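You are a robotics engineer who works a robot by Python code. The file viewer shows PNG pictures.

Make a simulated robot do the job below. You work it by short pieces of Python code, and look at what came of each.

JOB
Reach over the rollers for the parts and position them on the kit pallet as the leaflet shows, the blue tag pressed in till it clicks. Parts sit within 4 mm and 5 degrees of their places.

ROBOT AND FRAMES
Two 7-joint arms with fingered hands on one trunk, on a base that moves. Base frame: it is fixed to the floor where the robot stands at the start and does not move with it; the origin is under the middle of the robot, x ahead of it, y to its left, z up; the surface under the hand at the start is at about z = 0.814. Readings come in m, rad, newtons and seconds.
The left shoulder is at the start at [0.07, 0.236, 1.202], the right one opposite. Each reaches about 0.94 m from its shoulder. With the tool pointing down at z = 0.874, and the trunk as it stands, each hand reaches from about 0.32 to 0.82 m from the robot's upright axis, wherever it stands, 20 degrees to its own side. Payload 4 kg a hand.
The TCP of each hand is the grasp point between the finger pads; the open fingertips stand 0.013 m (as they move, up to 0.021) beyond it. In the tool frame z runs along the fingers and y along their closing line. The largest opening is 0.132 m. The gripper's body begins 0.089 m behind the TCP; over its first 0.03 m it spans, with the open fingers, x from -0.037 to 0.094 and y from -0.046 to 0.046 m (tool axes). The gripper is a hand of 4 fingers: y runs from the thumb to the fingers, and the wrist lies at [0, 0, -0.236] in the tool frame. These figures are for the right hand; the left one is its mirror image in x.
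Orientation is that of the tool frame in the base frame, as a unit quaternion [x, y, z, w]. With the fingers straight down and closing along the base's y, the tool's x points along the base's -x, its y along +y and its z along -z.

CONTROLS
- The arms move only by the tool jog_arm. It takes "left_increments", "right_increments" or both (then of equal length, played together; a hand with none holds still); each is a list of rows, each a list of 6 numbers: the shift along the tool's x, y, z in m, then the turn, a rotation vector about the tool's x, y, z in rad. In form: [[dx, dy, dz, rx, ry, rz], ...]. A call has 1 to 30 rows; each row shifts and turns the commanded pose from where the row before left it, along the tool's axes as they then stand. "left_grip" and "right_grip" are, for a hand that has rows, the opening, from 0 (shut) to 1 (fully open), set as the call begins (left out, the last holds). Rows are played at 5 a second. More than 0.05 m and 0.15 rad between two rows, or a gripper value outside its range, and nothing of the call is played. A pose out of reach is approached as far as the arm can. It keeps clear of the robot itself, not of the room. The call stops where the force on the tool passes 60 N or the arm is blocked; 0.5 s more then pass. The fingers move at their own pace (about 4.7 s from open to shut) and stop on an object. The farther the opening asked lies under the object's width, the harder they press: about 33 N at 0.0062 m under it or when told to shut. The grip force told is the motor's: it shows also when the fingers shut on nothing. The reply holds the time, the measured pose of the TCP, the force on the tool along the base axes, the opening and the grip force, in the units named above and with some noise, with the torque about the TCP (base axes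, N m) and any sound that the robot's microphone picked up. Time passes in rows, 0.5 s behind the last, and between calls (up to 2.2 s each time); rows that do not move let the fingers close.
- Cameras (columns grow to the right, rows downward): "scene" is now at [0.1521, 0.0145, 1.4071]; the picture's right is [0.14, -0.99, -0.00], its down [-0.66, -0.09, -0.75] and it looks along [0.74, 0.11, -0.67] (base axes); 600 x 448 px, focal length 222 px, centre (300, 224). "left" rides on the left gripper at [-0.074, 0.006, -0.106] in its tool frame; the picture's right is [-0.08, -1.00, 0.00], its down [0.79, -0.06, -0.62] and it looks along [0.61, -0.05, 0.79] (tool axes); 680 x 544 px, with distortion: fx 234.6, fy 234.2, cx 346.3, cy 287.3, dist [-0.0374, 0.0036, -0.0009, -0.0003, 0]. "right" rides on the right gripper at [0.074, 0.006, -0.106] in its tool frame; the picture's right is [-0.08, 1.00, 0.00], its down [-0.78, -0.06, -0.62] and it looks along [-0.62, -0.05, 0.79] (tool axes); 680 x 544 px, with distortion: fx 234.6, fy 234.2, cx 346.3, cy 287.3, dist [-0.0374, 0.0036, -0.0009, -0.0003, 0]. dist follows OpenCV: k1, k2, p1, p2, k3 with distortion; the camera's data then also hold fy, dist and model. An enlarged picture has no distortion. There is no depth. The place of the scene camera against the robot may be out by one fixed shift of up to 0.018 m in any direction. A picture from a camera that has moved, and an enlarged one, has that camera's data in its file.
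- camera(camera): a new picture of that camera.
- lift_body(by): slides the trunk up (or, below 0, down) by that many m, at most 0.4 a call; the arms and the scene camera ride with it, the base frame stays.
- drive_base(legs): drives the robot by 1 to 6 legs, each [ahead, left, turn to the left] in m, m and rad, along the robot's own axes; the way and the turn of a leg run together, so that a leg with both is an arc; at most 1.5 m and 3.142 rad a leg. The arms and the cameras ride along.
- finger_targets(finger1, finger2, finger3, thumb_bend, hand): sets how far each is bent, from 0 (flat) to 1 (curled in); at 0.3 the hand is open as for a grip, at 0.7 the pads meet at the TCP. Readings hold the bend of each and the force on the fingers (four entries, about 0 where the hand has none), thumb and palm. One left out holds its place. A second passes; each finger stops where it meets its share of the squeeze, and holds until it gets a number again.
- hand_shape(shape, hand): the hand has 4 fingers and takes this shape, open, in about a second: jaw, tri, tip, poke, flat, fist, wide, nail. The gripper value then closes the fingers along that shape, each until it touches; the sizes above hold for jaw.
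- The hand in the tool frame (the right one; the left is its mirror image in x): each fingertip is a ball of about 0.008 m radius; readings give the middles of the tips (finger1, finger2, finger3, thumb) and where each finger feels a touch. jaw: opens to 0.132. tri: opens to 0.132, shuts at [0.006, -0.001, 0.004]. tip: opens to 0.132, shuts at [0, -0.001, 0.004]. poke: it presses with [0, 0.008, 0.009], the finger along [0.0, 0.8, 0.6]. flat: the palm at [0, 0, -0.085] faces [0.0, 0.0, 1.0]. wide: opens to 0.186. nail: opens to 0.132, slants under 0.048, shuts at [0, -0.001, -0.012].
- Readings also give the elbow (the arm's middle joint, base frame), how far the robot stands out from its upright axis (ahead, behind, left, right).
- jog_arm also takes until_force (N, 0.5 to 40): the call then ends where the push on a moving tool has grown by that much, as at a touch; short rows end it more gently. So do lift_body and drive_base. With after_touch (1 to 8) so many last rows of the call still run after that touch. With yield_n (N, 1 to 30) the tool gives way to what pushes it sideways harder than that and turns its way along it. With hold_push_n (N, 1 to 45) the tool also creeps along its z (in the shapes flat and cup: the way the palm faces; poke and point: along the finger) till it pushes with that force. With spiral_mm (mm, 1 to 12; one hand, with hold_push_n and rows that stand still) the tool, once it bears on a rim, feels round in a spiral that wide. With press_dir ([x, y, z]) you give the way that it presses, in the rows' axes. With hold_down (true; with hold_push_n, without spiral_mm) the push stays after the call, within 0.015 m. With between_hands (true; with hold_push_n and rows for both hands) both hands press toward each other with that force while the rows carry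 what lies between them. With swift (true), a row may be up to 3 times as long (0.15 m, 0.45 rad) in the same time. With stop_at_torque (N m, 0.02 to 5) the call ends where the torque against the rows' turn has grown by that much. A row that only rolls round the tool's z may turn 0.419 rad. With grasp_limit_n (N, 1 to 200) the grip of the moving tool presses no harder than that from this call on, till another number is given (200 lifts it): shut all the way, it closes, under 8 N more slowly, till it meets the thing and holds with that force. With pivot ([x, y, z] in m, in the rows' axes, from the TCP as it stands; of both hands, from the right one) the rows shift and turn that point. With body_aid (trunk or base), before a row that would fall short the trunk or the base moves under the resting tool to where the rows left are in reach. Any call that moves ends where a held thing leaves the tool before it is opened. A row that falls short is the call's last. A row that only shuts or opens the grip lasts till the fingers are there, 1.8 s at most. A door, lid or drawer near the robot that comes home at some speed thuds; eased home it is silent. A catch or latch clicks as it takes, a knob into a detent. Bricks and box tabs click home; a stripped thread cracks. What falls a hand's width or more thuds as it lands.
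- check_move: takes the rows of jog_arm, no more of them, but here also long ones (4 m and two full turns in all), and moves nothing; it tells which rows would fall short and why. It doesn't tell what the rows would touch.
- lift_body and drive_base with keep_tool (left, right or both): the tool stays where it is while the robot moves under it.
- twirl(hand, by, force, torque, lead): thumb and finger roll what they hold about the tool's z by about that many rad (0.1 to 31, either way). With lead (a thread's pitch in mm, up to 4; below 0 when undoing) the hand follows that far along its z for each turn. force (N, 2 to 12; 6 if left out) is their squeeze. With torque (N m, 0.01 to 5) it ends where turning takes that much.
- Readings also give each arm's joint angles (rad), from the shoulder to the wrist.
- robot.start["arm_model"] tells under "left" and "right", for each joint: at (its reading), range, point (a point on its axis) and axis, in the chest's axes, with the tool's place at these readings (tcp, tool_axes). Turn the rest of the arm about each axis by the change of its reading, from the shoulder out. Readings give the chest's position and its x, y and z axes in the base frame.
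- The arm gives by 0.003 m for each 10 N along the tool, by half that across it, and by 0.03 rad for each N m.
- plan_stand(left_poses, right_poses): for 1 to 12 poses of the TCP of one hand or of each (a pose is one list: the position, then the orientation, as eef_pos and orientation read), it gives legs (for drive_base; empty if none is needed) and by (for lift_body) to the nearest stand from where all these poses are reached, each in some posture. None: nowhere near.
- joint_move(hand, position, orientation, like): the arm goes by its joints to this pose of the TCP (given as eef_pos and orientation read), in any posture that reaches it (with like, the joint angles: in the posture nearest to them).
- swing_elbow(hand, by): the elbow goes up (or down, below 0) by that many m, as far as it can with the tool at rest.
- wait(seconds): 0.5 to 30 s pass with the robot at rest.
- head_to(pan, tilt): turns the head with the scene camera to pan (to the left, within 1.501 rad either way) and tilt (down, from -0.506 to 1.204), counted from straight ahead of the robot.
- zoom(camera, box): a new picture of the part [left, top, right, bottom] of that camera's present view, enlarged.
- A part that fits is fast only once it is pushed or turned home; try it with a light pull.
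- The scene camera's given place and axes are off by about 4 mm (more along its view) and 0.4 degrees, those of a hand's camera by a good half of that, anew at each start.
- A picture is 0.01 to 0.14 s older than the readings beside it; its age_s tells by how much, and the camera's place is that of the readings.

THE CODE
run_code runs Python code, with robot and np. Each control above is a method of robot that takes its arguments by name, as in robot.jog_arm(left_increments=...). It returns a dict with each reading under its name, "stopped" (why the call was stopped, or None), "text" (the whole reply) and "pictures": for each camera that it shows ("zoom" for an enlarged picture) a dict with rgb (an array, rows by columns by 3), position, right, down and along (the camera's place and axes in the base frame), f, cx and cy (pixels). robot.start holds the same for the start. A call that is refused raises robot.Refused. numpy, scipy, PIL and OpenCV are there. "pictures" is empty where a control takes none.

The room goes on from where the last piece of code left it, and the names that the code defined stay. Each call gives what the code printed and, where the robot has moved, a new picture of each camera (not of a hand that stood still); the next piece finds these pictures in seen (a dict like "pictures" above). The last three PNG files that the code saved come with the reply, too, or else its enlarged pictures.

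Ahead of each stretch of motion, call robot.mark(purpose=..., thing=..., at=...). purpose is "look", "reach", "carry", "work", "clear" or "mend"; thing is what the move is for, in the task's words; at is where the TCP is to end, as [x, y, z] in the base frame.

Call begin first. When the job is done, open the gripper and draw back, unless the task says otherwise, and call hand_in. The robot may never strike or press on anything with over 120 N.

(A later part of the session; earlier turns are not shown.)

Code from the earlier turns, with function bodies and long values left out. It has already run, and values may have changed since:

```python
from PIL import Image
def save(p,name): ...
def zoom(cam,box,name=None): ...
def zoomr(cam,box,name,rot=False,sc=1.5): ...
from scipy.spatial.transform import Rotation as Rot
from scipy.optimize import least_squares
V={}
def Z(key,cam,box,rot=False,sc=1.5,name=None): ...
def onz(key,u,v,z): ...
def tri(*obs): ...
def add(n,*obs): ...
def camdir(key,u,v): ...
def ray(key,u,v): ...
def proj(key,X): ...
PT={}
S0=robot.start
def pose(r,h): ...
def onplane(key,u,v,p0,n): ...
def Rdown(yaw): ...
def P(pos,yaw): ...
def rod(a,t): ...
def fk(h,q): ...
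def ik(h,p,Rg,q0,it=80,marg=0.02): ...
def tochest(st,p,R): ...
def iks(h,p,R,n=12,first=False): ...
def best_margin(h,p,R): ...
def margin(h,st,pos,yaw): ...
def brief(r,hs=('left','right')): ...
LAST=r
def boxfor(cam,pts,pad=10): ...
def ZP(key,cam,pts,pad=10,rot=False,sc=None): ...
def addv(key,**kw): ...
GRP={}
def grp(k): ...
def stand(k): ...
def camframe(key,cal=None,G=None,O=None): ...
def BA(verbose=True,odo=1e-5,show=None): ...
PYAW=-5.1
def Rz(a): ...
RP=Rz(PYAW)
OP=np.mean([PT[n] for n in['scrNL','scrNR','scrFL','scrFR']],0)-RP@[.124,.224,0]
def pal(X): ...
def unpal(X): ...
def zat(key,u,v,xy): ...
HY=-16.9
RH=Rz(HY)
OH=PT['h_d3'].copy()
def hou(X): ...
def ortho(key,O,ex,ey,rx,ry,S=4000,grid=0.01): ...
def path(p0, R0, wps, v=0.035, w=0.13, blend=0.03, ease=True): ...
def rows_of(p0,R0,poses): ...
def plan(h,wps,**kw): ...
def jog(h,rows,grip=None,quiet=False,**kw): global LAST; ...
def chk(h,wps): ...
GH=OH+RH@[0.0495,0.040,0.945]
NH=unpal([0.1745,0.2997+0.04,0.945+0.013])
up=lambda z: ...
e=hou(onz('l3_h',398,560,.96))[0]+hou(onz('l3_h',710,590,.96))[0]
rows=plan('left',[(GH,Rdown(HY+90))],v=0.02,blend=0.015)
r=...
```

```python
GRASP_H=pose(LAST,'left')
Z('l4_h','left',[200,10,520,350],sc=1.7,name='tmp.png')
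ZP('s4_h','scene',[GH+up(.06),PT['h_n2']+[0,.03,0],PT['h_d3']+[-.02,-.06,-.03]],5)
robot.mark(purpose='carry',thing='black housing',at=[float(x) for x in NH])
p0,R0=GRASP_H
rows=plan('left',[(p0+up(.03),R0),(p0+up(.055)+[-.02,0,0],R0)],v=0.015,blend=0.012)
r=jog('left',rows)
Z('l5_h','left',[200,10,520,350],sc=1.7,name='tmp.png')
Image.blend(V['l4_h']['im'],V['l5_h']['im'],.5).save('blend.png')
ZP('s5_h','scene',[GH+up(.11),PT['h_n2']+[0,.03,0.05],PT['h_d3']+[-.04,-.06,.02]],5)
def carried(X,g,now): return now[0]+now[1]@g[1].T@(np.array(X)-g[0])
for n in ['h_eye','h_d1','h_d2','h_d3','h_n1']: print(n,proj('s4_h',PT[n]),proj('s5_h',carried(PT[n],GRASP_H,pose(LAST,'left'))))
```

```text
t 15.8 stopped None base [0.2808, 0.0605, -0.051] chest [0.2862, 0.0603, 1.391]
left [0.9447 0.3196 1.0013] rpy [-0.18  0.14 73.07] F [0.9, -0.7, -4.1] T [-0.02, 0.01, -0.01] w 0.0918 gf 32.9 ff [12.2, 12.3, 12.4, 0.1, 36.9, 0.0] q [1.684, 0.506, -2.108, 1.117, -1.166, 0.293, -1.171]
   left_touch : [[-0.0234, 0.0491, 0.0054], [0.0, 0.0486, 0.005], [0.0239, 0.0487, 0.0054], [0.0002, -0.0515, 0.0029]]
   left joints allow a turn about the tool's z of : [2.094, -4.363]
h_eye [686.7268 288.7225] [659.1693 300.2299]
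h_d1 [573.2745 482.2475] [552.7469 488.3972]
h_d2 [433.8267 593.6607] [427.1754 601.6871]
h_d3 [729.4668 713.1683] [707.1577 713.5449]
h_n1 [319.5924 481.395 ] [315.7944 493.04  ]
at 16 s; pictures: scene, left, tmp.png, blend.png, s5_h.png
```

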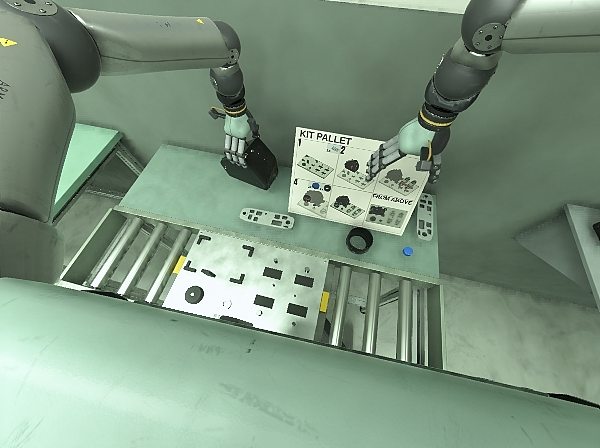

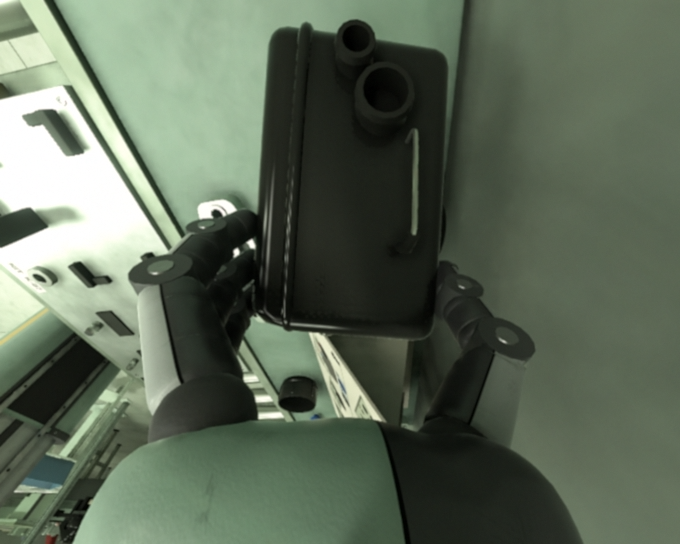

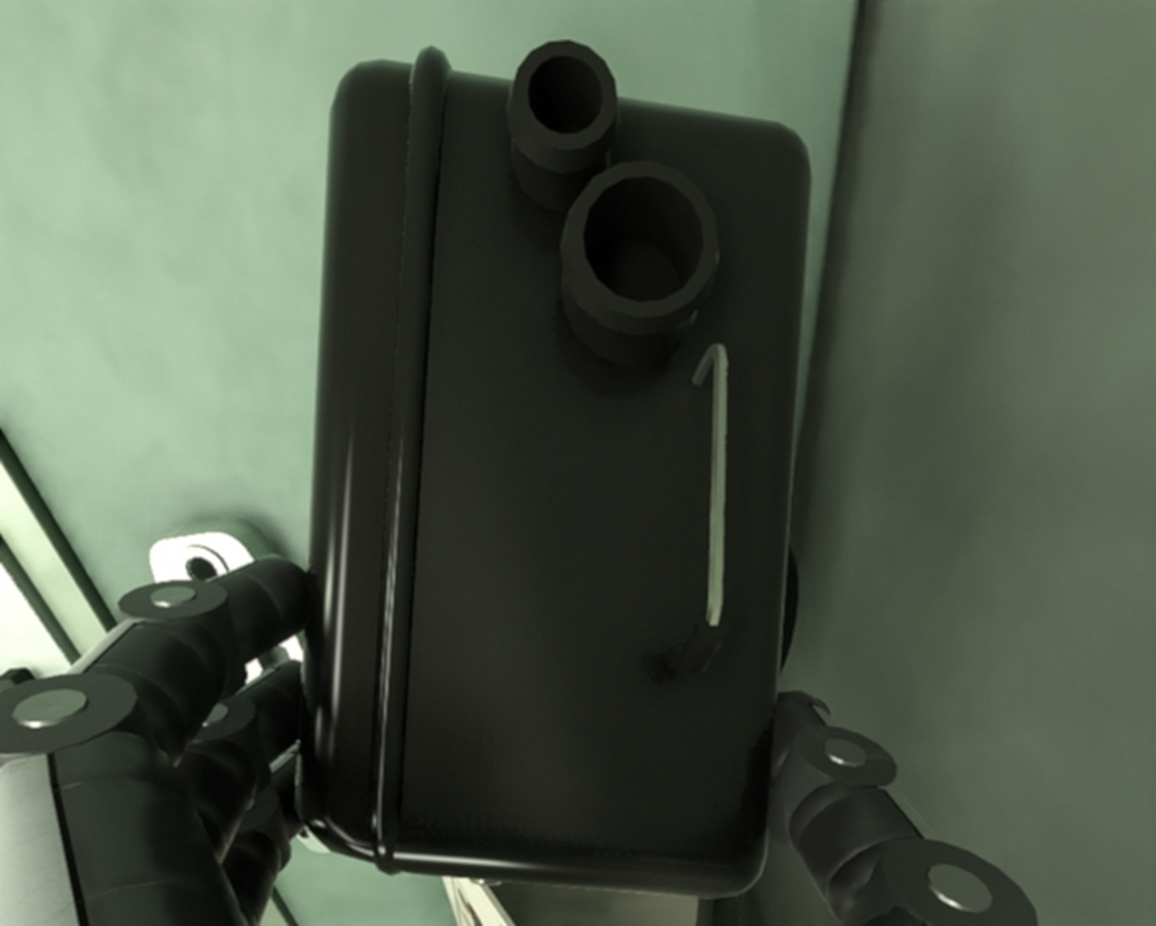

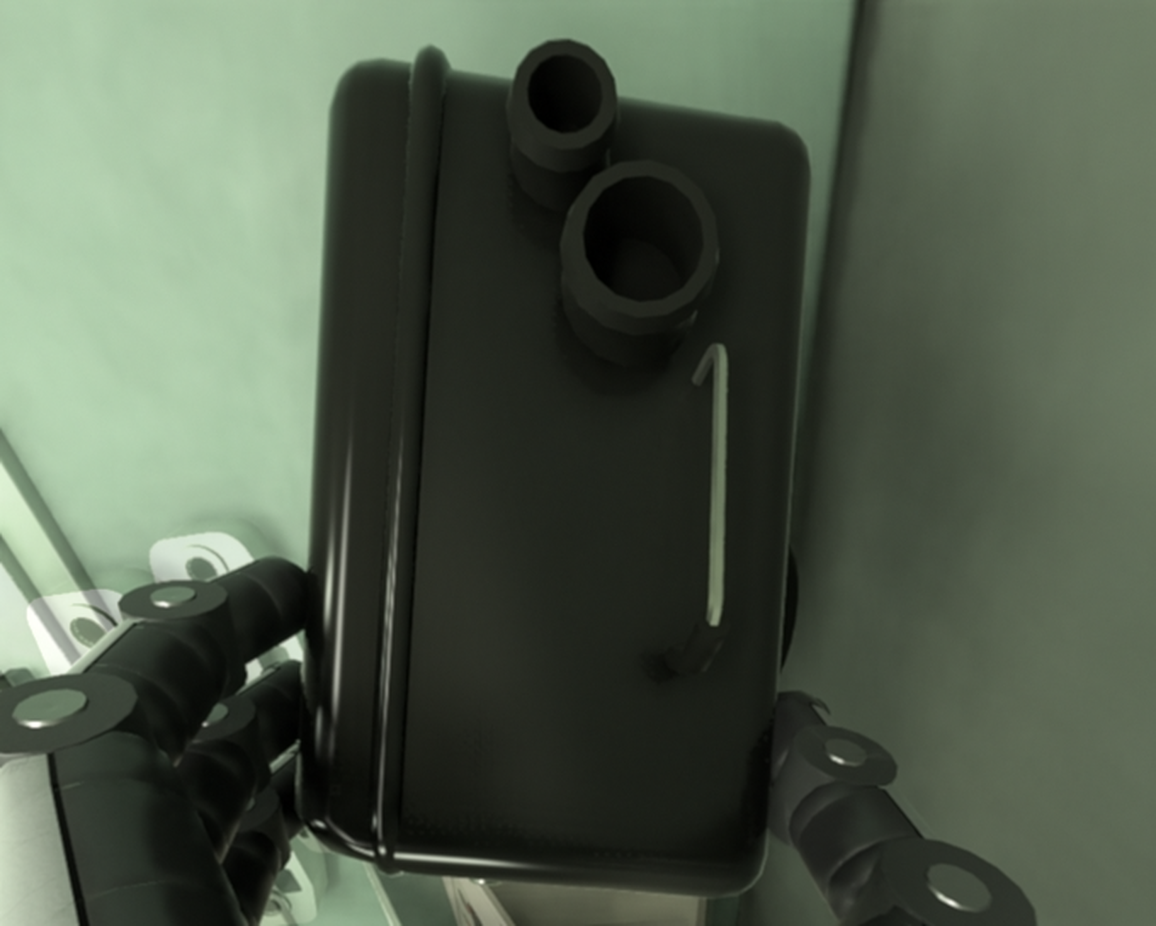

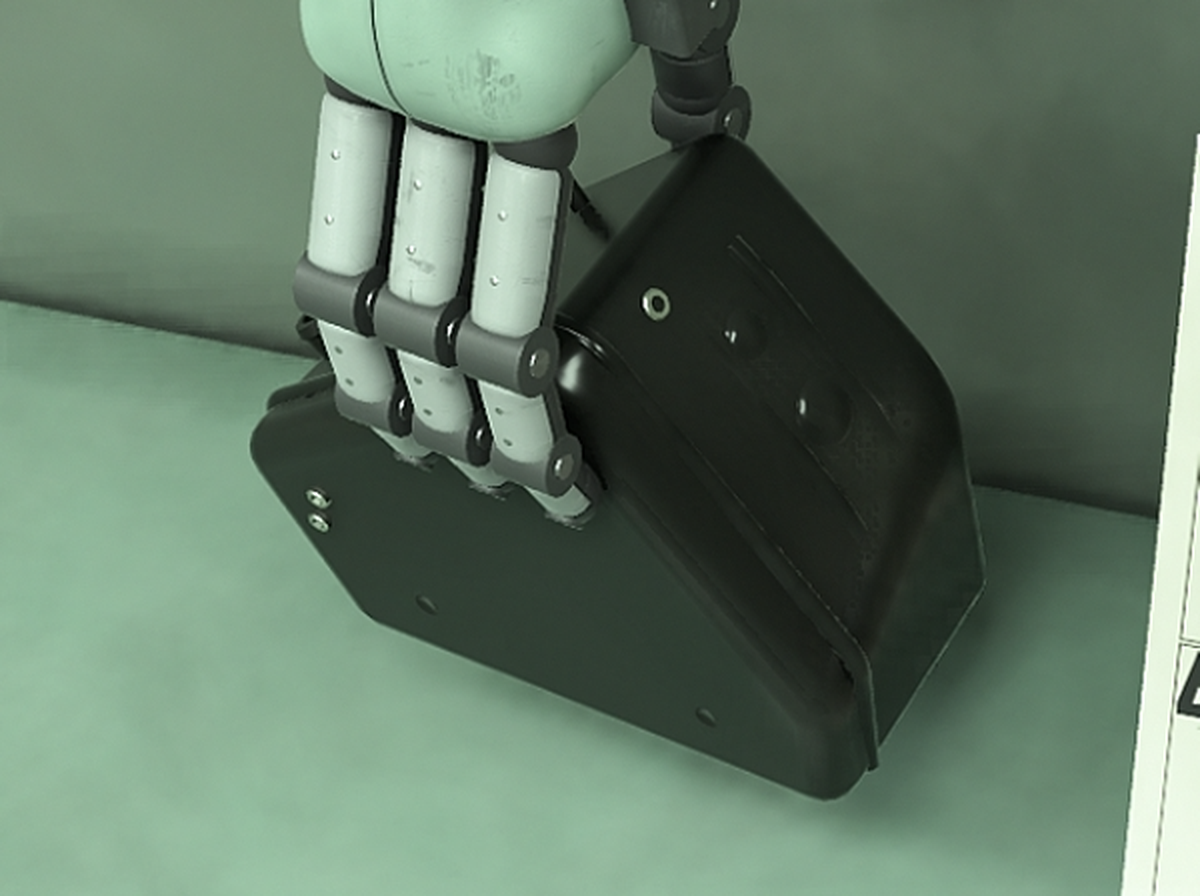

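```python
g=hou(GRASP_H[0]); print(g)
NH=unpal([0.1248+g[0],0.2997+g[1],g[2]+0.013]); RNH=Rz(PYAW-HY)@GRASP_H[1]; print(NH)
rows=plan('left',[(NH+RP[:,0]*.06+up(.042),RNH),(NH+RP[:,0]*.004+up(.022),RNH)],v=0.03,blend=0.04); print(len(rows))
r=jog('left',rows)
Z('l6_h','left',[150,0,560,400],sc=1.7)
ZP('s6_h','scene',[unpal([.1,.46,.835]),unpal([.24,.23,.835]),unpal([.1,.23,.835]),NH+up(.05)],5)
for n in ['h_eye','h_d1','h_d2','h_d3','h_n1']: print(n,proj('s6_h',carried(PT[n],GRASP_H,pose(LAST,'left'))))
```

```text
[0.0493 0.0387 0.9464]
[0.6128 0.3615 0.9594]
14
t 19.6 stopped None base [0.2809, 0.0605, -0.051] chest [0.286, 0.0619, 1.3905]
left [0.6167 0.3621 0.9823] rpy [ 0.49  0.02 84.73] F [0.2, -0.3, -5.2] T [0.0, 0.04, -0.02] w 0.0918 gf 33.3 ff [12.2, 12.3, 12.3, 0.1, 36.8, 0.0] q [1.758, 1.237, -2.185, 2.381, -1.218, -0.262, -0.536]
   left_touch : [[-0.0228, 0.0491, 0.0047], [0.0001, 0.0491, 0.0048], [0.0235, 0.0482, 0.0061], [0.0001, -0.0506, 0.003]]
   left joints allow a turn about the tool's z of : [2.443, -3.491]
h_eye [445.1817 242.6239]
h_d1 [351.0541 471.394 ]
h_d2 [225.5679 515.5958]
h_d3 [611.6492 612.9996]
h_n1 [ 48.6609 445.5916]
at 20 s; pictures: scene, left, l6_h.png, s6_h.png
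```

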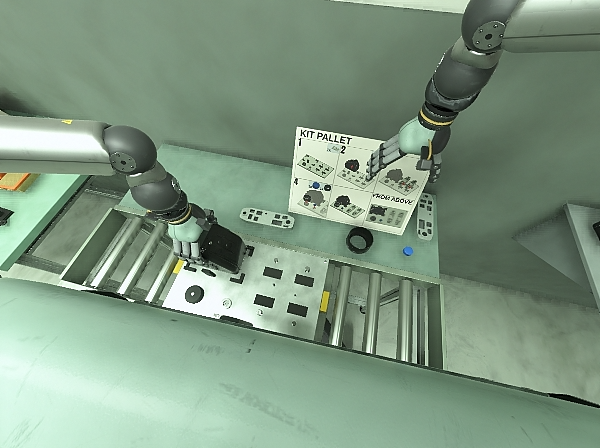

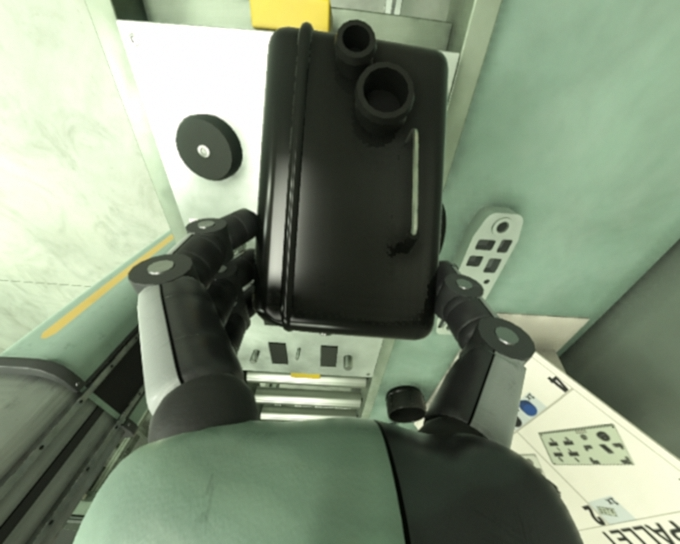

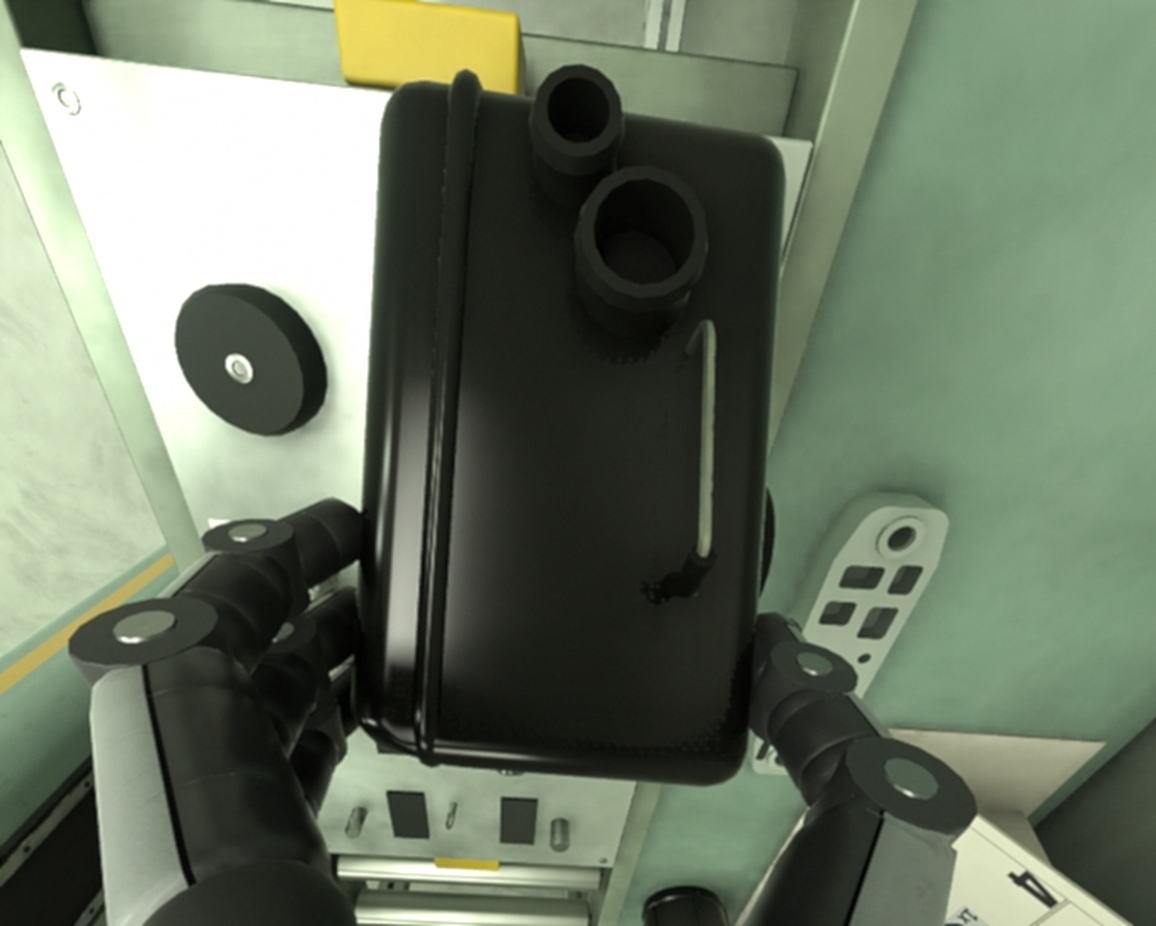

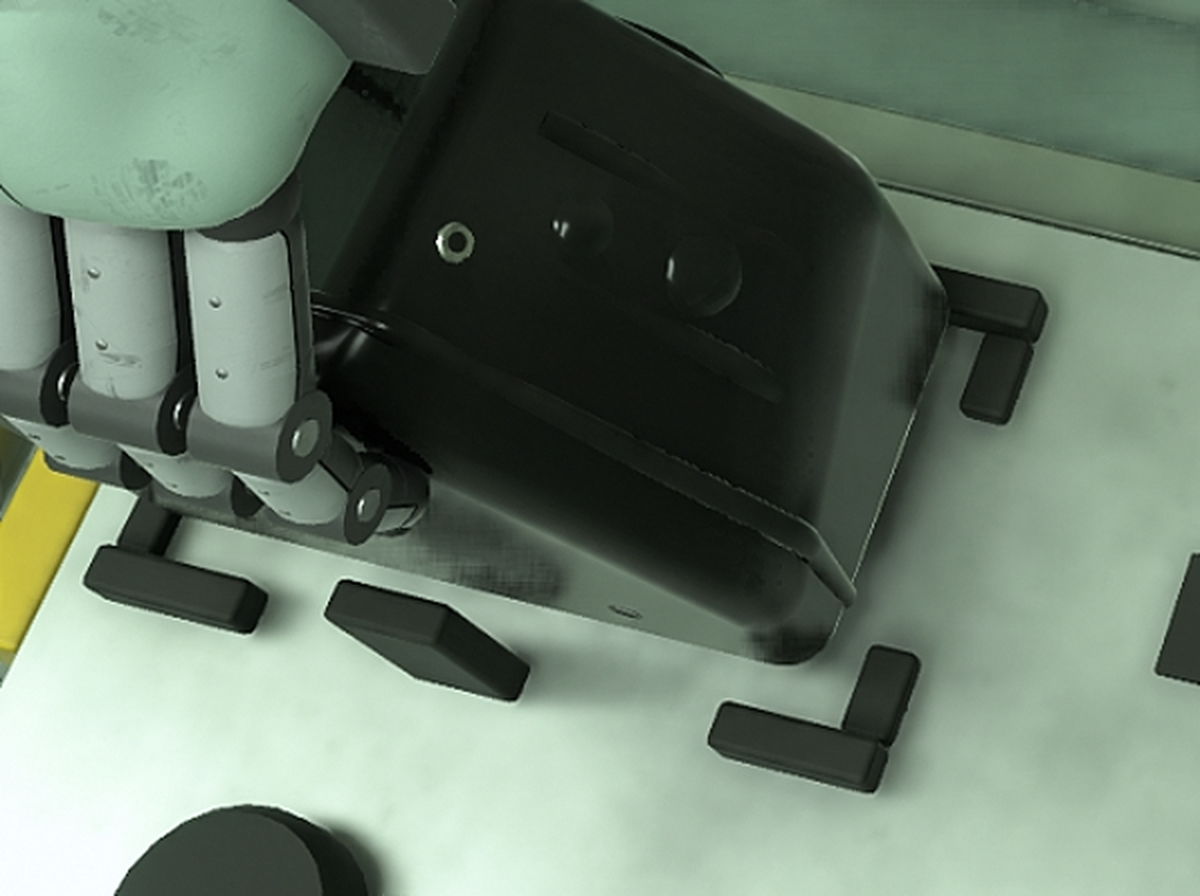

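```python
r=robot.camera(camera='left'); print(r['text'][:600]); print(r.keys())
for n in ['post','scrNL','P1mid','P1s','scrFR']: print(n,proj('l6_h',PT[n]))
for k in ['l_pins','l2_pins','l3_h','l4_h','l5_h','l6_h']:
    print(k,V[k]['position'],V[k]['along'],V[k]['right'])
print(seen['left']['position'],seen['left']['along'],seen['left']['right'])
print(r['pictures']['left']['position'],r['pictures']['left']['along'])
Image.fromarray(ortho('s6_h',OP+[0,0,.8435],RP[:,1],RP[:,0],(0.47,0.22),(0.26,0.09),S=4500)).save('o3.png')
```

```text
taken
dict_keys(['stopped', 'text', 'taken', 'pictures'])
post [239.7773 367.1754]
scrNL [66.9804 96.1749]
P1mid [901.9648 539.8753]
P1s [863.9597 659.4439]
scrFR [602.6084 860.8363]
l_pins [0.5146 0.2071 1.2062] [-0.6168 -0.0487 -0.7856] [ 0.0774 -0.997   0.0009]
l2_pins [0.8043 0.2427 1.2054] [-0.6186 -0.0174 -0.7855] [ 0.0261 -0.9996  0.0015]
l3_h [0.9786 0.3931 1.1102] [-0.1285 -0.6033 -0.7871] [ 0.977  -0.2134  0.004 ]
l4_h [0.9814 0.393  1.0515] [-0.1349 -0.6027 -0.7865] [ 0.9764 -0.2162 -0.0018]
l5_h [0.9595 0.3938 1.1064] [-0.1338 -0.6039 -0.7857] [ 0.9762 -0.2169  0.0006]
l6_h [0.6187 0.4352 1.0868] [-0.0144 -0.6183 -0.7858] [ 0.9999 -0.0115 -0.0091]
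[0.6187 0.4352 1.0868] [-0.0144 -0.6183 -0.7858] [ 0.9999 -0.0115 -0.0091]
[0.6187 0.4352 1.0868] [-0.0144 -0.6183 -0.7858]
at 20 s; pictures: o3.png
```

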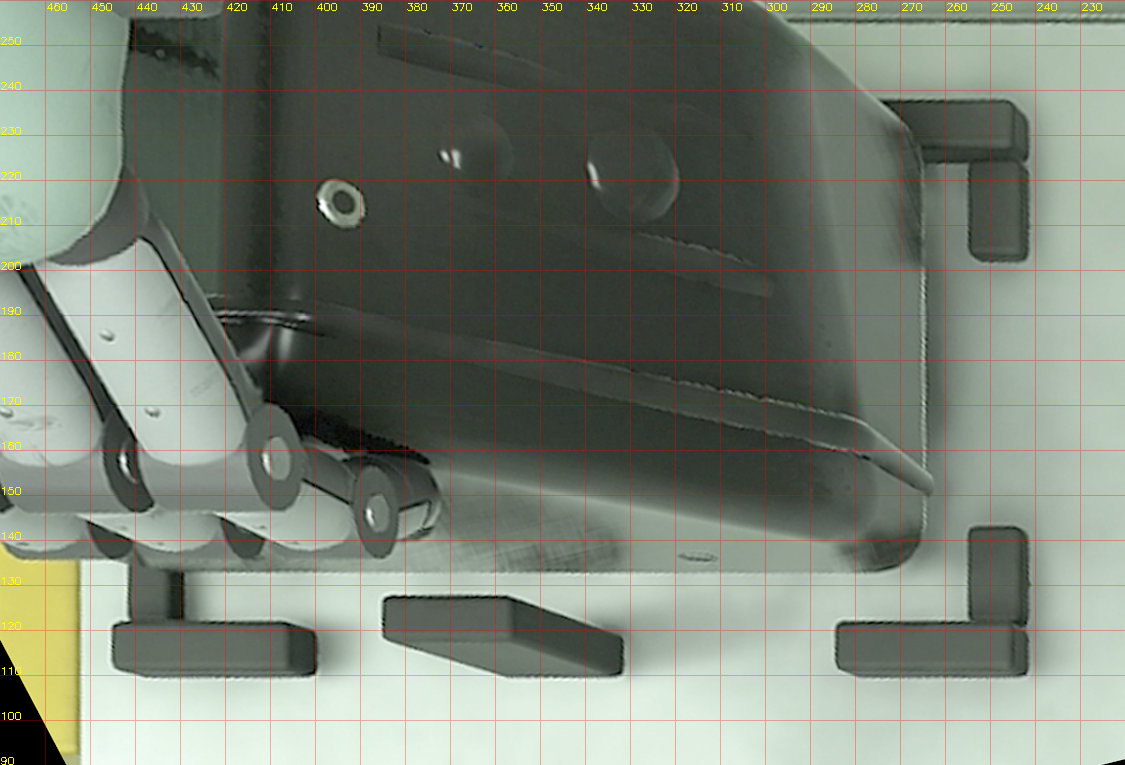

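```python
def rawcam(p):
    R=np.stack([p['right'],p['down'],p['along']],1); U,_,Vt=np.linalg.svd(R); return np.array(p['position'],float),U@Vt
cg=rawcam(V['l4_h']); cn=rawcam(V['l6_h'])
for n in ['h_eye','h_d3','h_d2']: print(n,proj('s6_h',carried(PT[n],cg,cn)),proj('s5_h',carried(PT[n],cg,rawcam(V['l5_h']))),pal(carried(PT[n],cg,cn)))
PAIRS={'left':[],'right':[]}
def addpair(h,tool,cam): PAIRS[h].append((tool[1].T@(cam[0]-tool[0]),tool[1].T@cam[1]))
def Q(p,q): return np.array(p),Rot.from_quat(q).as_matrix()
def E(p,e): return np.array(p),Rot.from_euler('xyz',e,degrees=True).as_matrix()@np.diag([-1.,1,-1])
for h in PAIRS: addpair(h,pose(S0,h),rawcam(S0['pictures'][h]))
addpair('left',Q([0.7292, 0.2397, 1.1014],[0.025, 1.0, 0.0, 0.0]),rawcam(V['l2_p1']))
addpair('right',Q([0.805, -0.125, 1.1251],[0.026, 1.0, 0.0, -0.001]),rawcam(V['r2_p1']))
addpair('left',E([0.964,0.3202,1.0063],[-0.16,-0.02,73.17]),rawcam(V['l3_h']))
addpair('left',GRASP_H,cg); addpair('left',E([0.9447,0.3196,1.0013],[-0.18,0.14,73.07]),rawcam(V['l5_h'])); addpair('left',pose(LAST,'left'),cn)
addpair('right',pose(LAST,'right'),rawcam(robot.camera(camera='right')['pictures']['right']))
for h in PAIRS:
    for t,R in PAIRS[h]: print(h,t,R[:,0],R[:,2])
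print(LAST['pictures'].keys(), LAST['pictures']['left']['position'] if 'left' in LAST['pictures'] else '')
V['s4_h']['im'].save('tmp.png')
```

```text
h_eye [457.4378 244.2197] [655.4448 304.1137] [0.1689 0.3112 1.002 ]
h_d3 [623.9498 614.4866] [703.2231 717.8168] [0.1283 0.2982 0.885 ]
h_d2 [238.0045 518.1163] [423.393  605.3256] [0.1282 0.393  0.8847]
left [-0.0734  0.0057 -0.104 ] [-0.0775 -0.997   0.0009] [ 0.6153 -0.0471  0.7869]
left [-0.0749  0.0067 -0.104 ] [-0.0761 -0.9971 -0.0015] [ 0.617  -0.0483  0.7855]
left [-0.074   0.0068 -0.1039] [-0.0786 -0.9969 -0.0012] [ 0.6149 -0.0495  0.787 ]
left [-0.0749  0.0058 -0.1052] [-0.0786 -0.9969  0.0005] [ 0.6145 -0.0481  0.7874]
left [-0.075   0.0071 -0.1053] [-0.0767 -0.997   0.0024] [ 0.6148 -0.0454  0.7874]
left [-0.0729  0.0056 -0.1045] [-0.0803 -0.9968  0.0007] [ 0.6167 -0.0492  0.7856]
right [ 0.0749  0.0063 -0.1062] [-0.0767  0.9971  0.0001] [-0.6151 -0.0474  0.787 ]
right [ 0.0714  0.008  -0.1049] [-0.0761  0.9971  0.0013] [-0.6146 -0.0479  0.7874]
right [ 0.0733  0.0056 -0.1059] [-0.0743  0.9972 -0.0009] [-0.617  -0.0452  0.7856]
dict_keys([])
at 20 s; pictures: tmp.png
```

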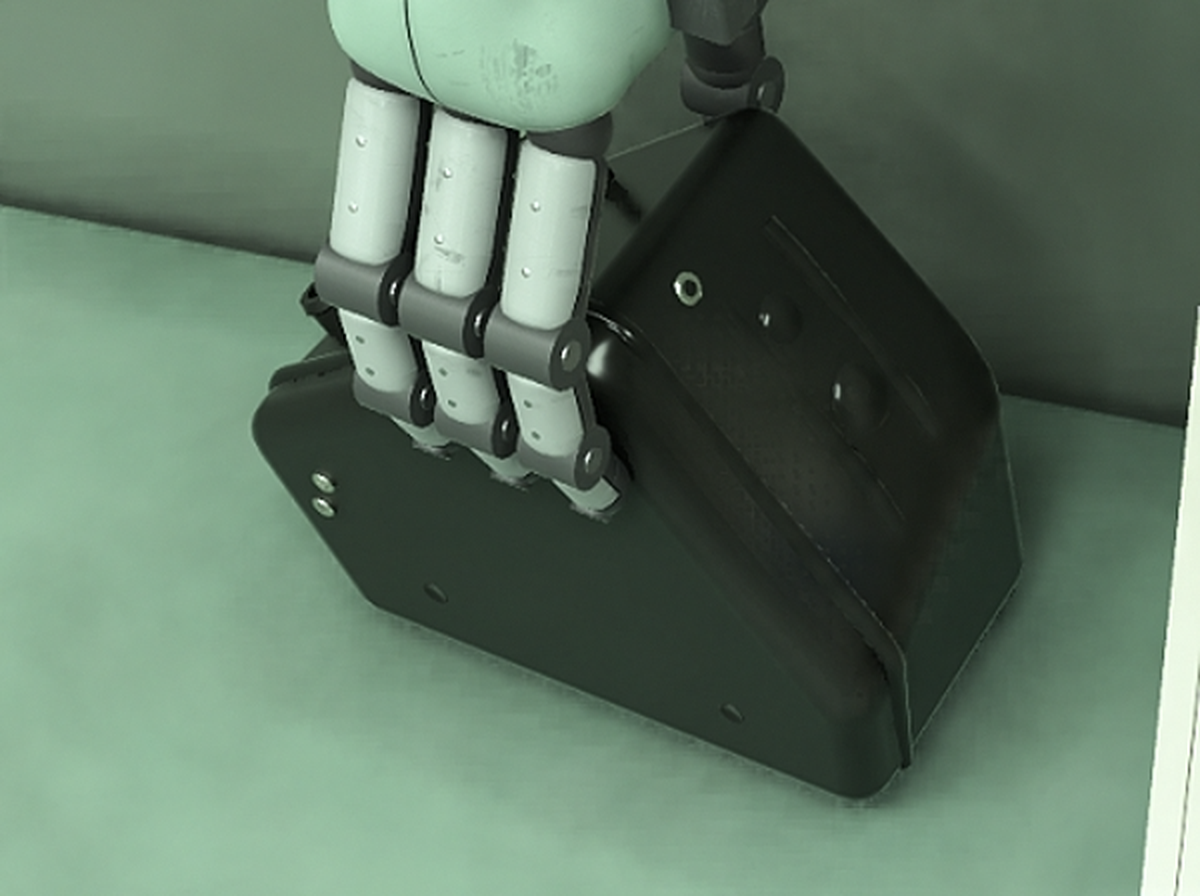

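```python
def mk(t,rt,al):
    rt=np.array(rt)/np.linalg.norm(rt); al=np.array(al)-rt*(rt@al); al/=np.linalg.norm(al); return np.array(t),np.stack([rt,np.cross(al,rt),al],1)
TC={'left':mk([-.0742,.0062,-.1052],[-.077,-.997,0],[.6153,-.0475,.7869]),'right':mk([.074,.0062,-.1058],[-.077,.997,0],[-.6153,-.0475,.7869])}
def tool_of(p,h):
    o,R=rawcam(p); Rt=R@TC[h][1].T; return o-Rt@TC[h][0],Rt
def tool(h): return tool_of(robot.camera(camera=h)['pictures'][h],h)
def rpy(R): return np.round(Rot.from_matrix(R@np.diag([-1.,1,-1])).as_euler('xyz',degrees=True),2)
def plan(h,wps,**kw):
    p0,R0=tool(h); return rows_of(p0,R0,path(p0,R0,wps,**kw))
G=tool_of(V['l4_h'],'left'); g=hou(G[0])
NH=unpal([0.1248+g[0],0.2994+g[1],g[2]+0.013]); RNH=Rz(PYAW-HY)@G[1]; print(NH,rpy(RNH),tool('left')[0],rpy(tool('left')[1]))
rows=plan('left',[(NH+up(.014),RNH),(NH+up(-.003),RNH)],v=0.004,blend=0.002); print(len(rows))
r=jog('left',rows,until_force=4)
now=tool('left'); print(now[0],rpy(now[1]))
ZP('s7_h','scene',[unpal([.1,.46,.835]),unpal([.24,.23,.835]),unpal([.1,.23,.835]),NH+up(.05)],5)
for n in ['h_eye','h_d2','h_d3']: print(n,proj('s7_h',carried(PT[n],G,now)),pal(carried(PT[n],G,now)))
```

```text
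[0.6133 0.362  0.9593] [ 0.1   0.04 84.9 ] [0.6173 0.3606 0.9817] [ 0.52  0.14 84.92]
8
t 21.1 stopped stopped in row 5 (left hand): the force on the tool changed by as much as was asked; the commanded pose now lies on the row's line, as far along as the tool got base [0.2809, 0.0605, -0.051] chest [0.2864, 0.0619, 1.3904]
left [0.6139 0.3632 0.9745] rpy [ 0.08  0.08 84.89] F [-0.8, 0.4, -4.5] T [0.01, -0.02, 0.0] w 0.0916 gf 33.3 ff [12.3, 12.3, 12.4, 0.1, 37.0, 0.0] q [1.733, 1.25, -2.192, 2.379, -1.199, -0.297, -0.553]
   left_touch : [[-0.0222, 0.0496, 0.0051], [0.0001, 0.0493, 0.0043], [0.0228, 0.0496, 0.005], [0.0001, -0.0505, 0.0025]]
   left joints allow a turn about the tool's z of : [2.443, -3.491]
   stopped in row 5 (left hand) : the force on the tool changed by as much as was asked; the commanded pose now lies on the row's line, as far along as the tool got
[0.6133 0.3633 0.9736] [ 0.02 -0.01 84.85]
h_eye [451.4781 279.0978] [0.1644 0.3135 0.9937]
h_d2 [235.6882 541.1212] [0.1249 0.3956 0.8763]
h_d3 [618.3029 637.7882] [0.1248 0.3008 0.8763]
at 21 s; pictures: scene, left, s7_h.png
```

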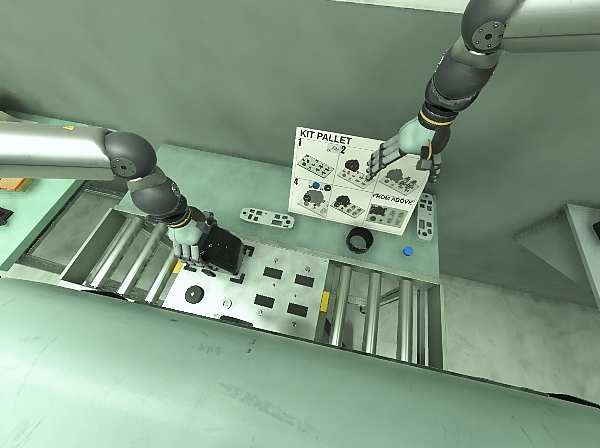

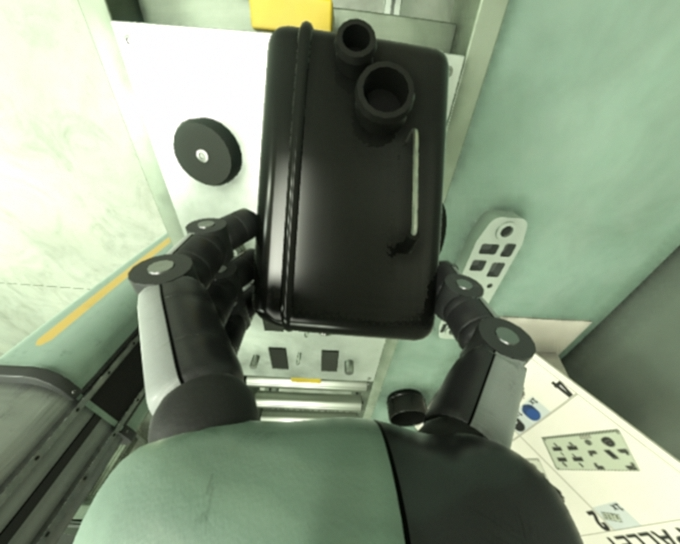

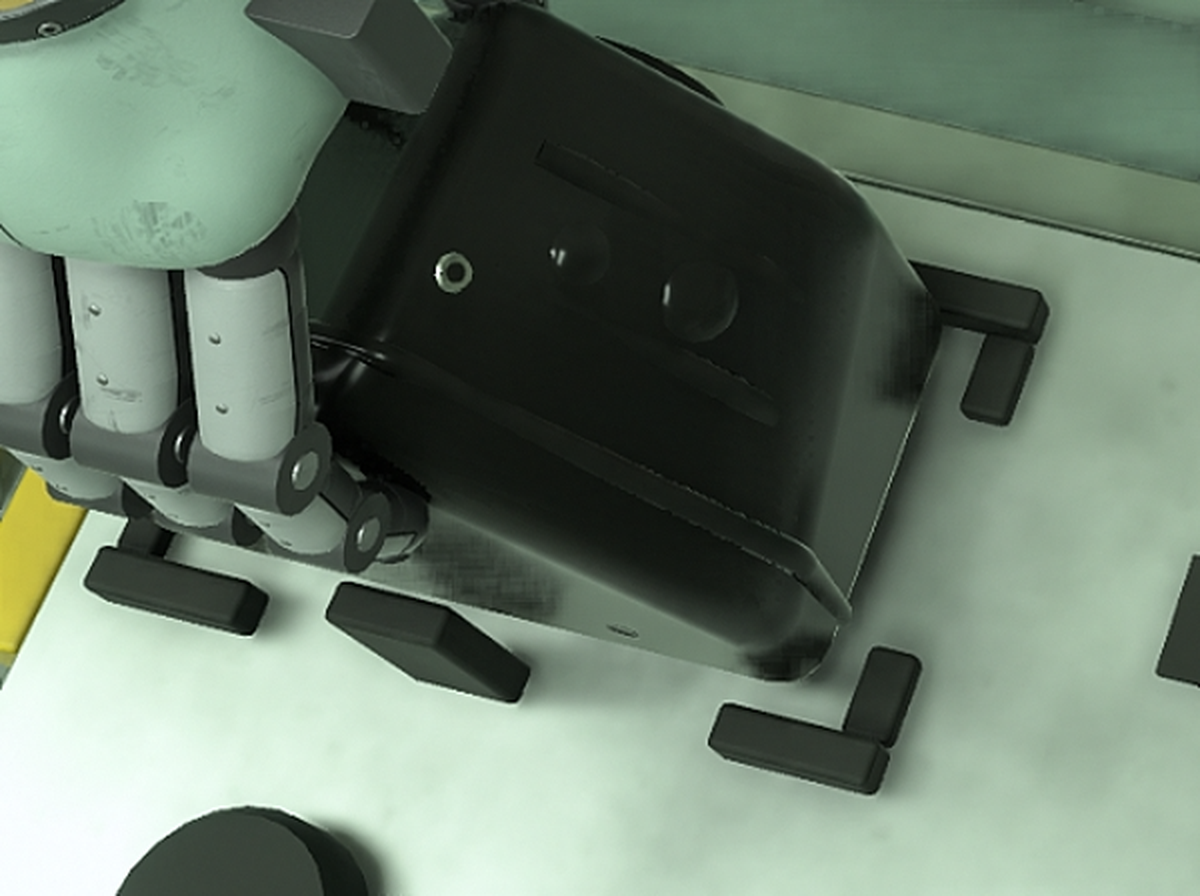

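```python
print(LAST['text'])
Z('l7_h','left',[150,0,560,400],sc=1.7)
for n in ['post','scrNL','P1mid','P1s','scrFR']: print(n,proj('l7_h',PT[n]))
print(V['l7_h']['age_s'],V['s7_h']['age_s'],V['s7_h']['position'],V['s6_h']['position'],V['s7_h']['along'],V['s6_h']['along'])
Image.blend(V['l6_h']['im'],V['l7_h']['im'],.5).save('blend.png')
Image.fromarray(ortho('s7_h',OP+[0,0,.8435],RP[:,1],RP[:,0],(0.47,0.22),(0.26,0.09),S=4500)).save('o3.png')
```

```text
time: 21.1
left_eef_pos: [0.6139, 0.3632, 0.9745]
left_orientation: [-0.675, 0.738, 0.0, -0.001]
left_ft_force: [-0.8, 0.4, -4.5]
left_wrist_torque: [0.01, -0.02, 0.0]
left_gripper_width: 0.0916
left_gripper_force: 33.3
left_shape: jaw
left_bend: [0.42, 0.42, 0.42, 0.42]
left_finger forces: [12.3, 12.3, 12.4, 0.1, 37.0, 0.0]
left_fingertips: [[-0.0225, 0.0544, 0.0051], [-0.0005, 0.0541, 0.0049], [0.0227, 0.054, 0.0048], [0.0002, -0.0578, 0.0033]]
left_touch: [[-0.0222, 0.0496, 0.0051], [0.0001, 0.0493, 0.0043], [0.0228, 0.0496, 0.005], [0.0001, -0.0505, 0.0025]]
left_joint angles: [1.733, 1.25, -2.192, 2.379, -1.199, -0.297, -0.553]
left_elbow: [0.5171, 0.6038, 1.3924]
right_eef_pos: [0.8082, -0.1231, 1.1239]
right_orientation: [0.025, 1.0, 0.0, -0.001]
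right_ft_force: [-0.7, -0.9, -0.4]
right_wrist_torque: [0.03, 0.04, 0.0]
right_gripper_width: 0.1319
right_gripper_force: 0.1
right_shape: jaw
right_bend: [0.3, 0.3, 0.3, 0.3]
right_finger forces: [0.0, 0.1, 0.0, 0.0, 0.0, 0.0]
right_fingertips: [[0.0226, 0.074, 0.0048], [0.0007, 0.074, 0.0049], [-0.0227, 0.0738, 0.0048], [-0.0001, -0.0752, 0.0045]]
right_joint angles: [2.044, 0.49, -2.103, 1.773, -1.199, 0.346, 1.237]
right_elbow: [0.6202, -0.3323, 1.5199]
left joints allow a turn about the tool's z of: [2.443, -3.491]
trunk travel left (down, up): [-0.869, 0.071]
robot x, y, heading: [0.2809, 0.0605, -0.051]
stands out: [0.587, 0.288, 0.634, 0.452]
chest position: [0.2864, 0.0619, 1.3904]
chest axes: [[0.9987, -0.0499, -0.0038], [0.0499, 0.9988, -0.0011], [0.0038, 0.0009, 1.0]]
head pan, tilt: [0.201, 1.101]
stopped in row 5 (left hand): the force on the tool changed by as much as was asked; the commanded pose now lies on the row's line, as far along as the tool got
post [238.5993 379.5553]
scrNL [ 58.887  102.4829]
P1mid [912.5779 550.3574]
P1s [872.5604 669.636 ]
scrFR [606.6859 871.1153]
0.028 0.038 [0.407  0.0701 1.5631] [0.4065 0.0701 1.5632] [ 0.4443  0.0671 -0.8934] [ 0.4446  0.0672 -0.8932]
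at 21 s; pictures: l7_h.png, blend.png, o3.png
```

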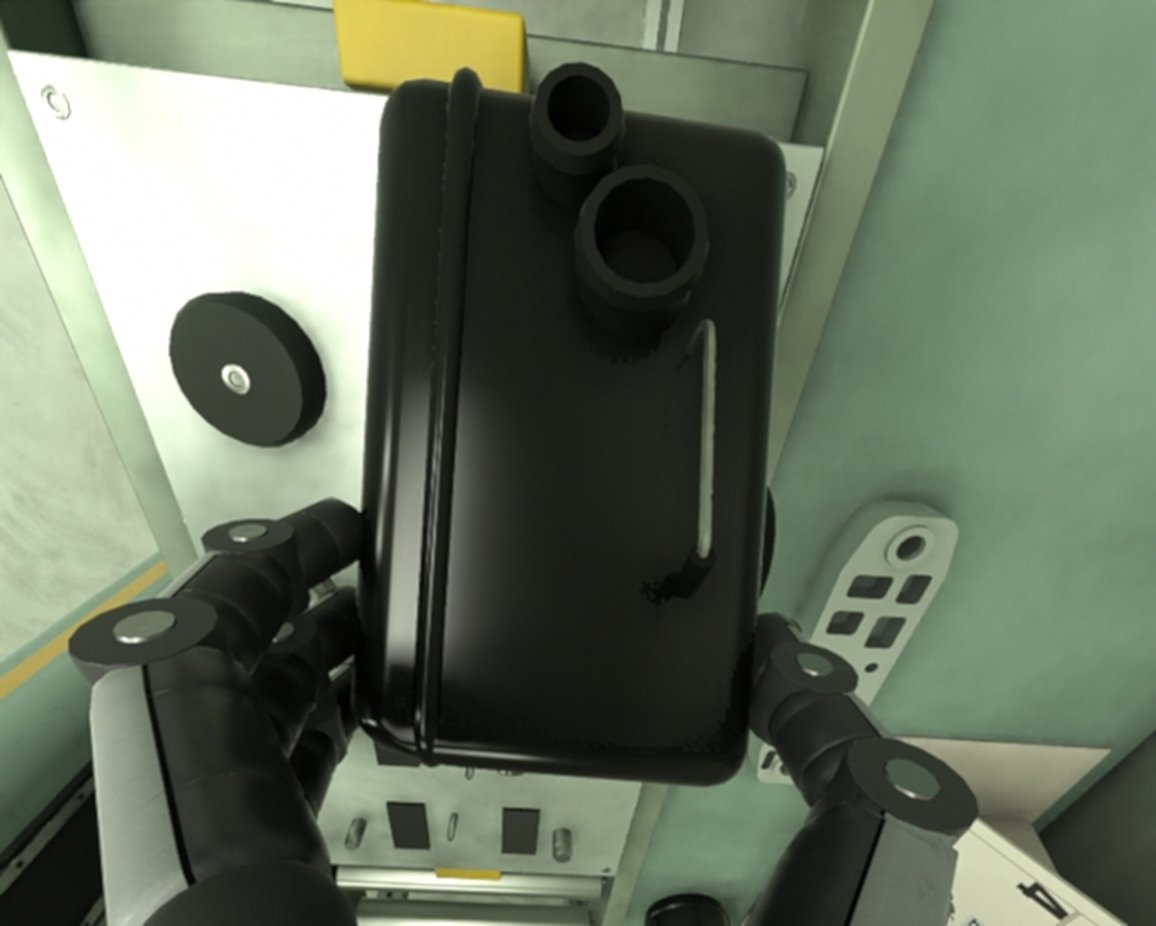

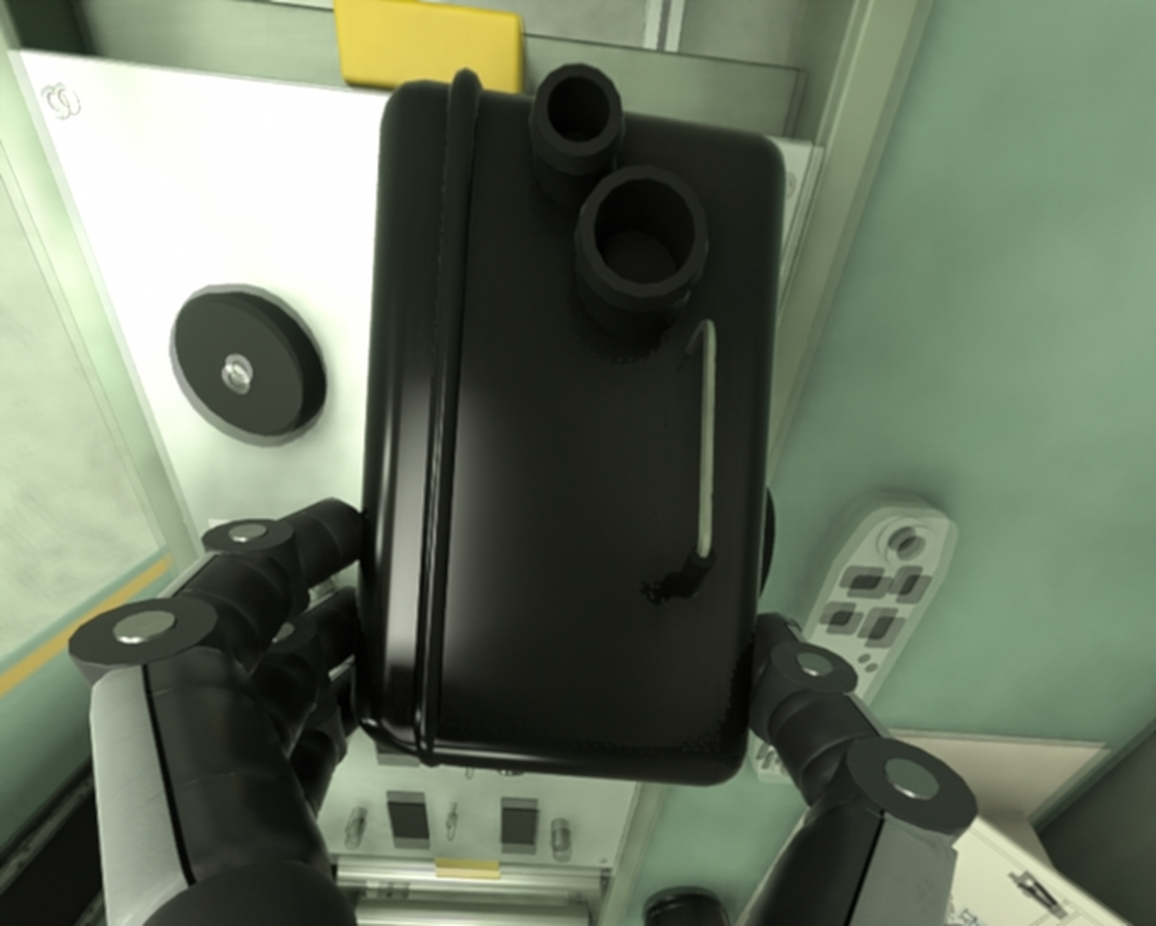

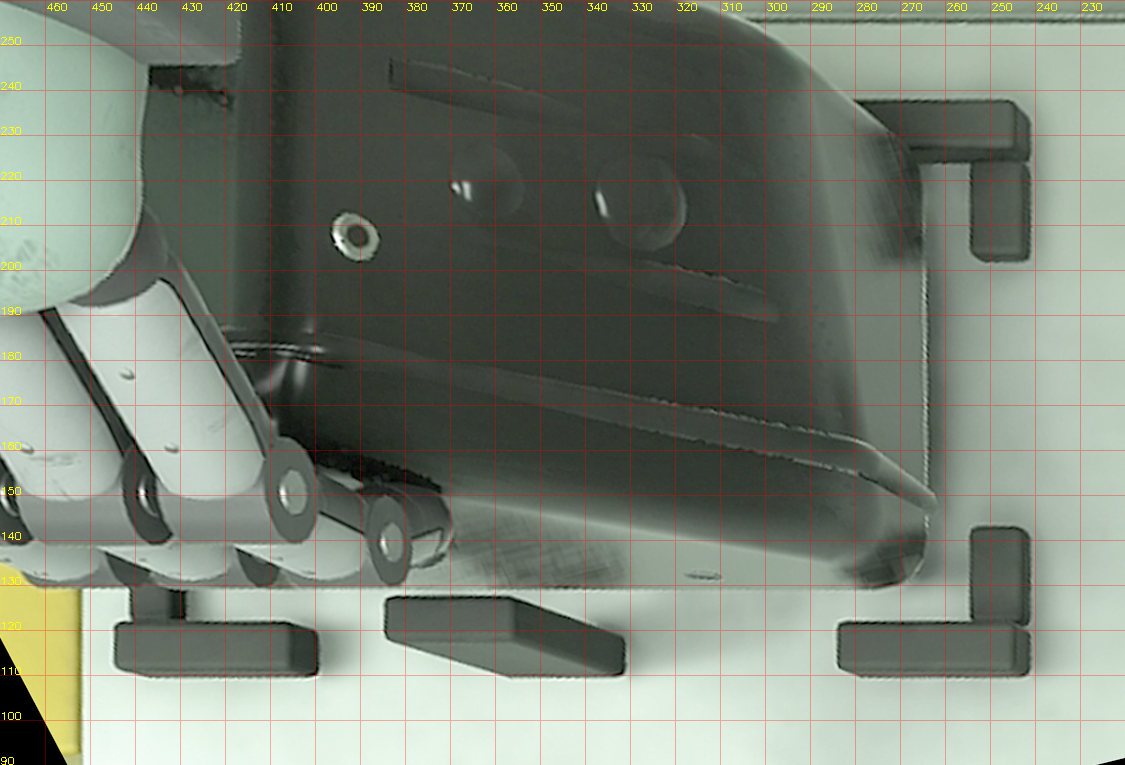

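```python
def fix(key,sp=.0007,sr=.002,**kw):
    g=grp(key); names=list(kw); D=np.array([camdir(key,*kw[n]) for n in names]); X=np.array([PT[n] for n in names])
    def res(x):
        o,R=camframe(key,None,{g:x}); e=(X-o)@R; L=np.linalg.norm(e,axis=1,keepdims=True)
        return np.r_[((e/L-D)/np.hypot(.0004,.0003/L)).ravel(),x/np.array([sp]*3+[sr]*3)]
    s=least_squares(res,np.zeros(6),x_scale=.001); GRP[g]=s.x
    print('fix',key,np.round(s.x*1000,1),{n:np.round(proj(key,PT[n])-kw[n],1) for n in names})
fix('l7_h',post=(236,379),scrNL=(55.5,102),P1mid=(910,547),P1s=(870.5,667),scrFR=(606,869))
fix('l6_h',post=(239,369),scrNL=(66,98),P1mid=(902,537),P1s=(863.5,658),scrFR=(603,861))
print(pal(camframe('l6_h')[0]),pal(camframe('l7_h')[0]))
print('d3',pal(onz('s7_h',622,631,.877)),'eye',pal(onz('s7_h',453,272,.9944)))
d=pal(onz('s7_h',622,631,.877)); sh=RP@[0.1243-d[0],0.2994-d[1],0]; print(sh)
p0,R0=tool('left')
rows=rows_of(p0,R0,[(p0+sh*.6,R0),(p0+sh,R0)]+[(p0+sh+up(-.003*k),R0) for k in range(1,8)])
r=jog('left',rows,until_force=4)
now=tool('left'); print(now[0],rpy(now[1]))
ZP('s8_h','scene',[unpal([.1,.46,.835]),unpal([.24,.23,.835]),unpal([.1,.23,.835]),NH+up(.05)],5)
Image.fromarray(ortho('s8_h',OP+[0,0,.8435],RP[:,1],RP[:,0],(0.47,0.22),(0.26,0.09),S=4500)).save('o3.png')
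```

```text
fix l7_h [ 0.6  0.5 -0.5 -1.7  0.7  2.8] {'post': array([ 0.1, -0.5]), 'scrNL': array([-0.3, -0.4]), 'P1mid': array([-0.1,  0.6]), 'P1s': array([ 0., -0.]), 'scrFR': array([0.1, 0.1])}
fix l6_h [ 0.2  0.5 -0.   1.  -0.4  3.3] {'post': array([-0.2, -1.2]), 'scrNL': array([-0.5, -0.1]), 'P1mid': array([-0.7,  1.3]), 'P1s': array([0.3, 0.1]), 'scrFR': array([ 0.2, -0.3])}
[0.1733 0.415  1.0908] [0.1685 0.4173 1.0832]
d3 [0.1263 0.3003 0.877 ] eye [0.1657 0.3135 0.9944]
[-0.0021 -0.0007  0.    ]
t 23.2 stopped stopped in row 8 (left hand): the force on the tool changed by as much as was asked; the commanded pose now lies on the row's line, as far along as the tool got base [0.2809, 0.0605, -0.051] chest [0.2848, 0.0615, 1.3909]
left [0.6117 0.3617 0.9625] rpy [ 0.08  0.08 84.81] F [-0.1, -0.3, -3.2] T [0.01, 0.07, -0.03] w 0.0916 gf 33.0 ff [12.3, 12.2, 12.6, 0.0, 37.3, 0.0] q [1.648, 1.243, -2.15, 2.356, -1.18, -0.332, -0.571]
   left_touch : [[-0.023, 0.049, 0.0051], [0.0003, 0.0491, 0.0048], [0.0232, 0.0488, 0.0049], [-0.0003, -0.0504, 0.0026]]
   left joints allow a turn about the tool's z of : [2.443, -3.491]
   stopped in row 8 (left hand) : the force on the tool changed by as much as was asked; the commanded pose now lies on the row's line, as far along as the tool got
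[0.6112 0.3623 0.9607] [ 0.18  0.09 84.88]
at 23 s; pictures: scene, left, s8_h.png, o3.png
```

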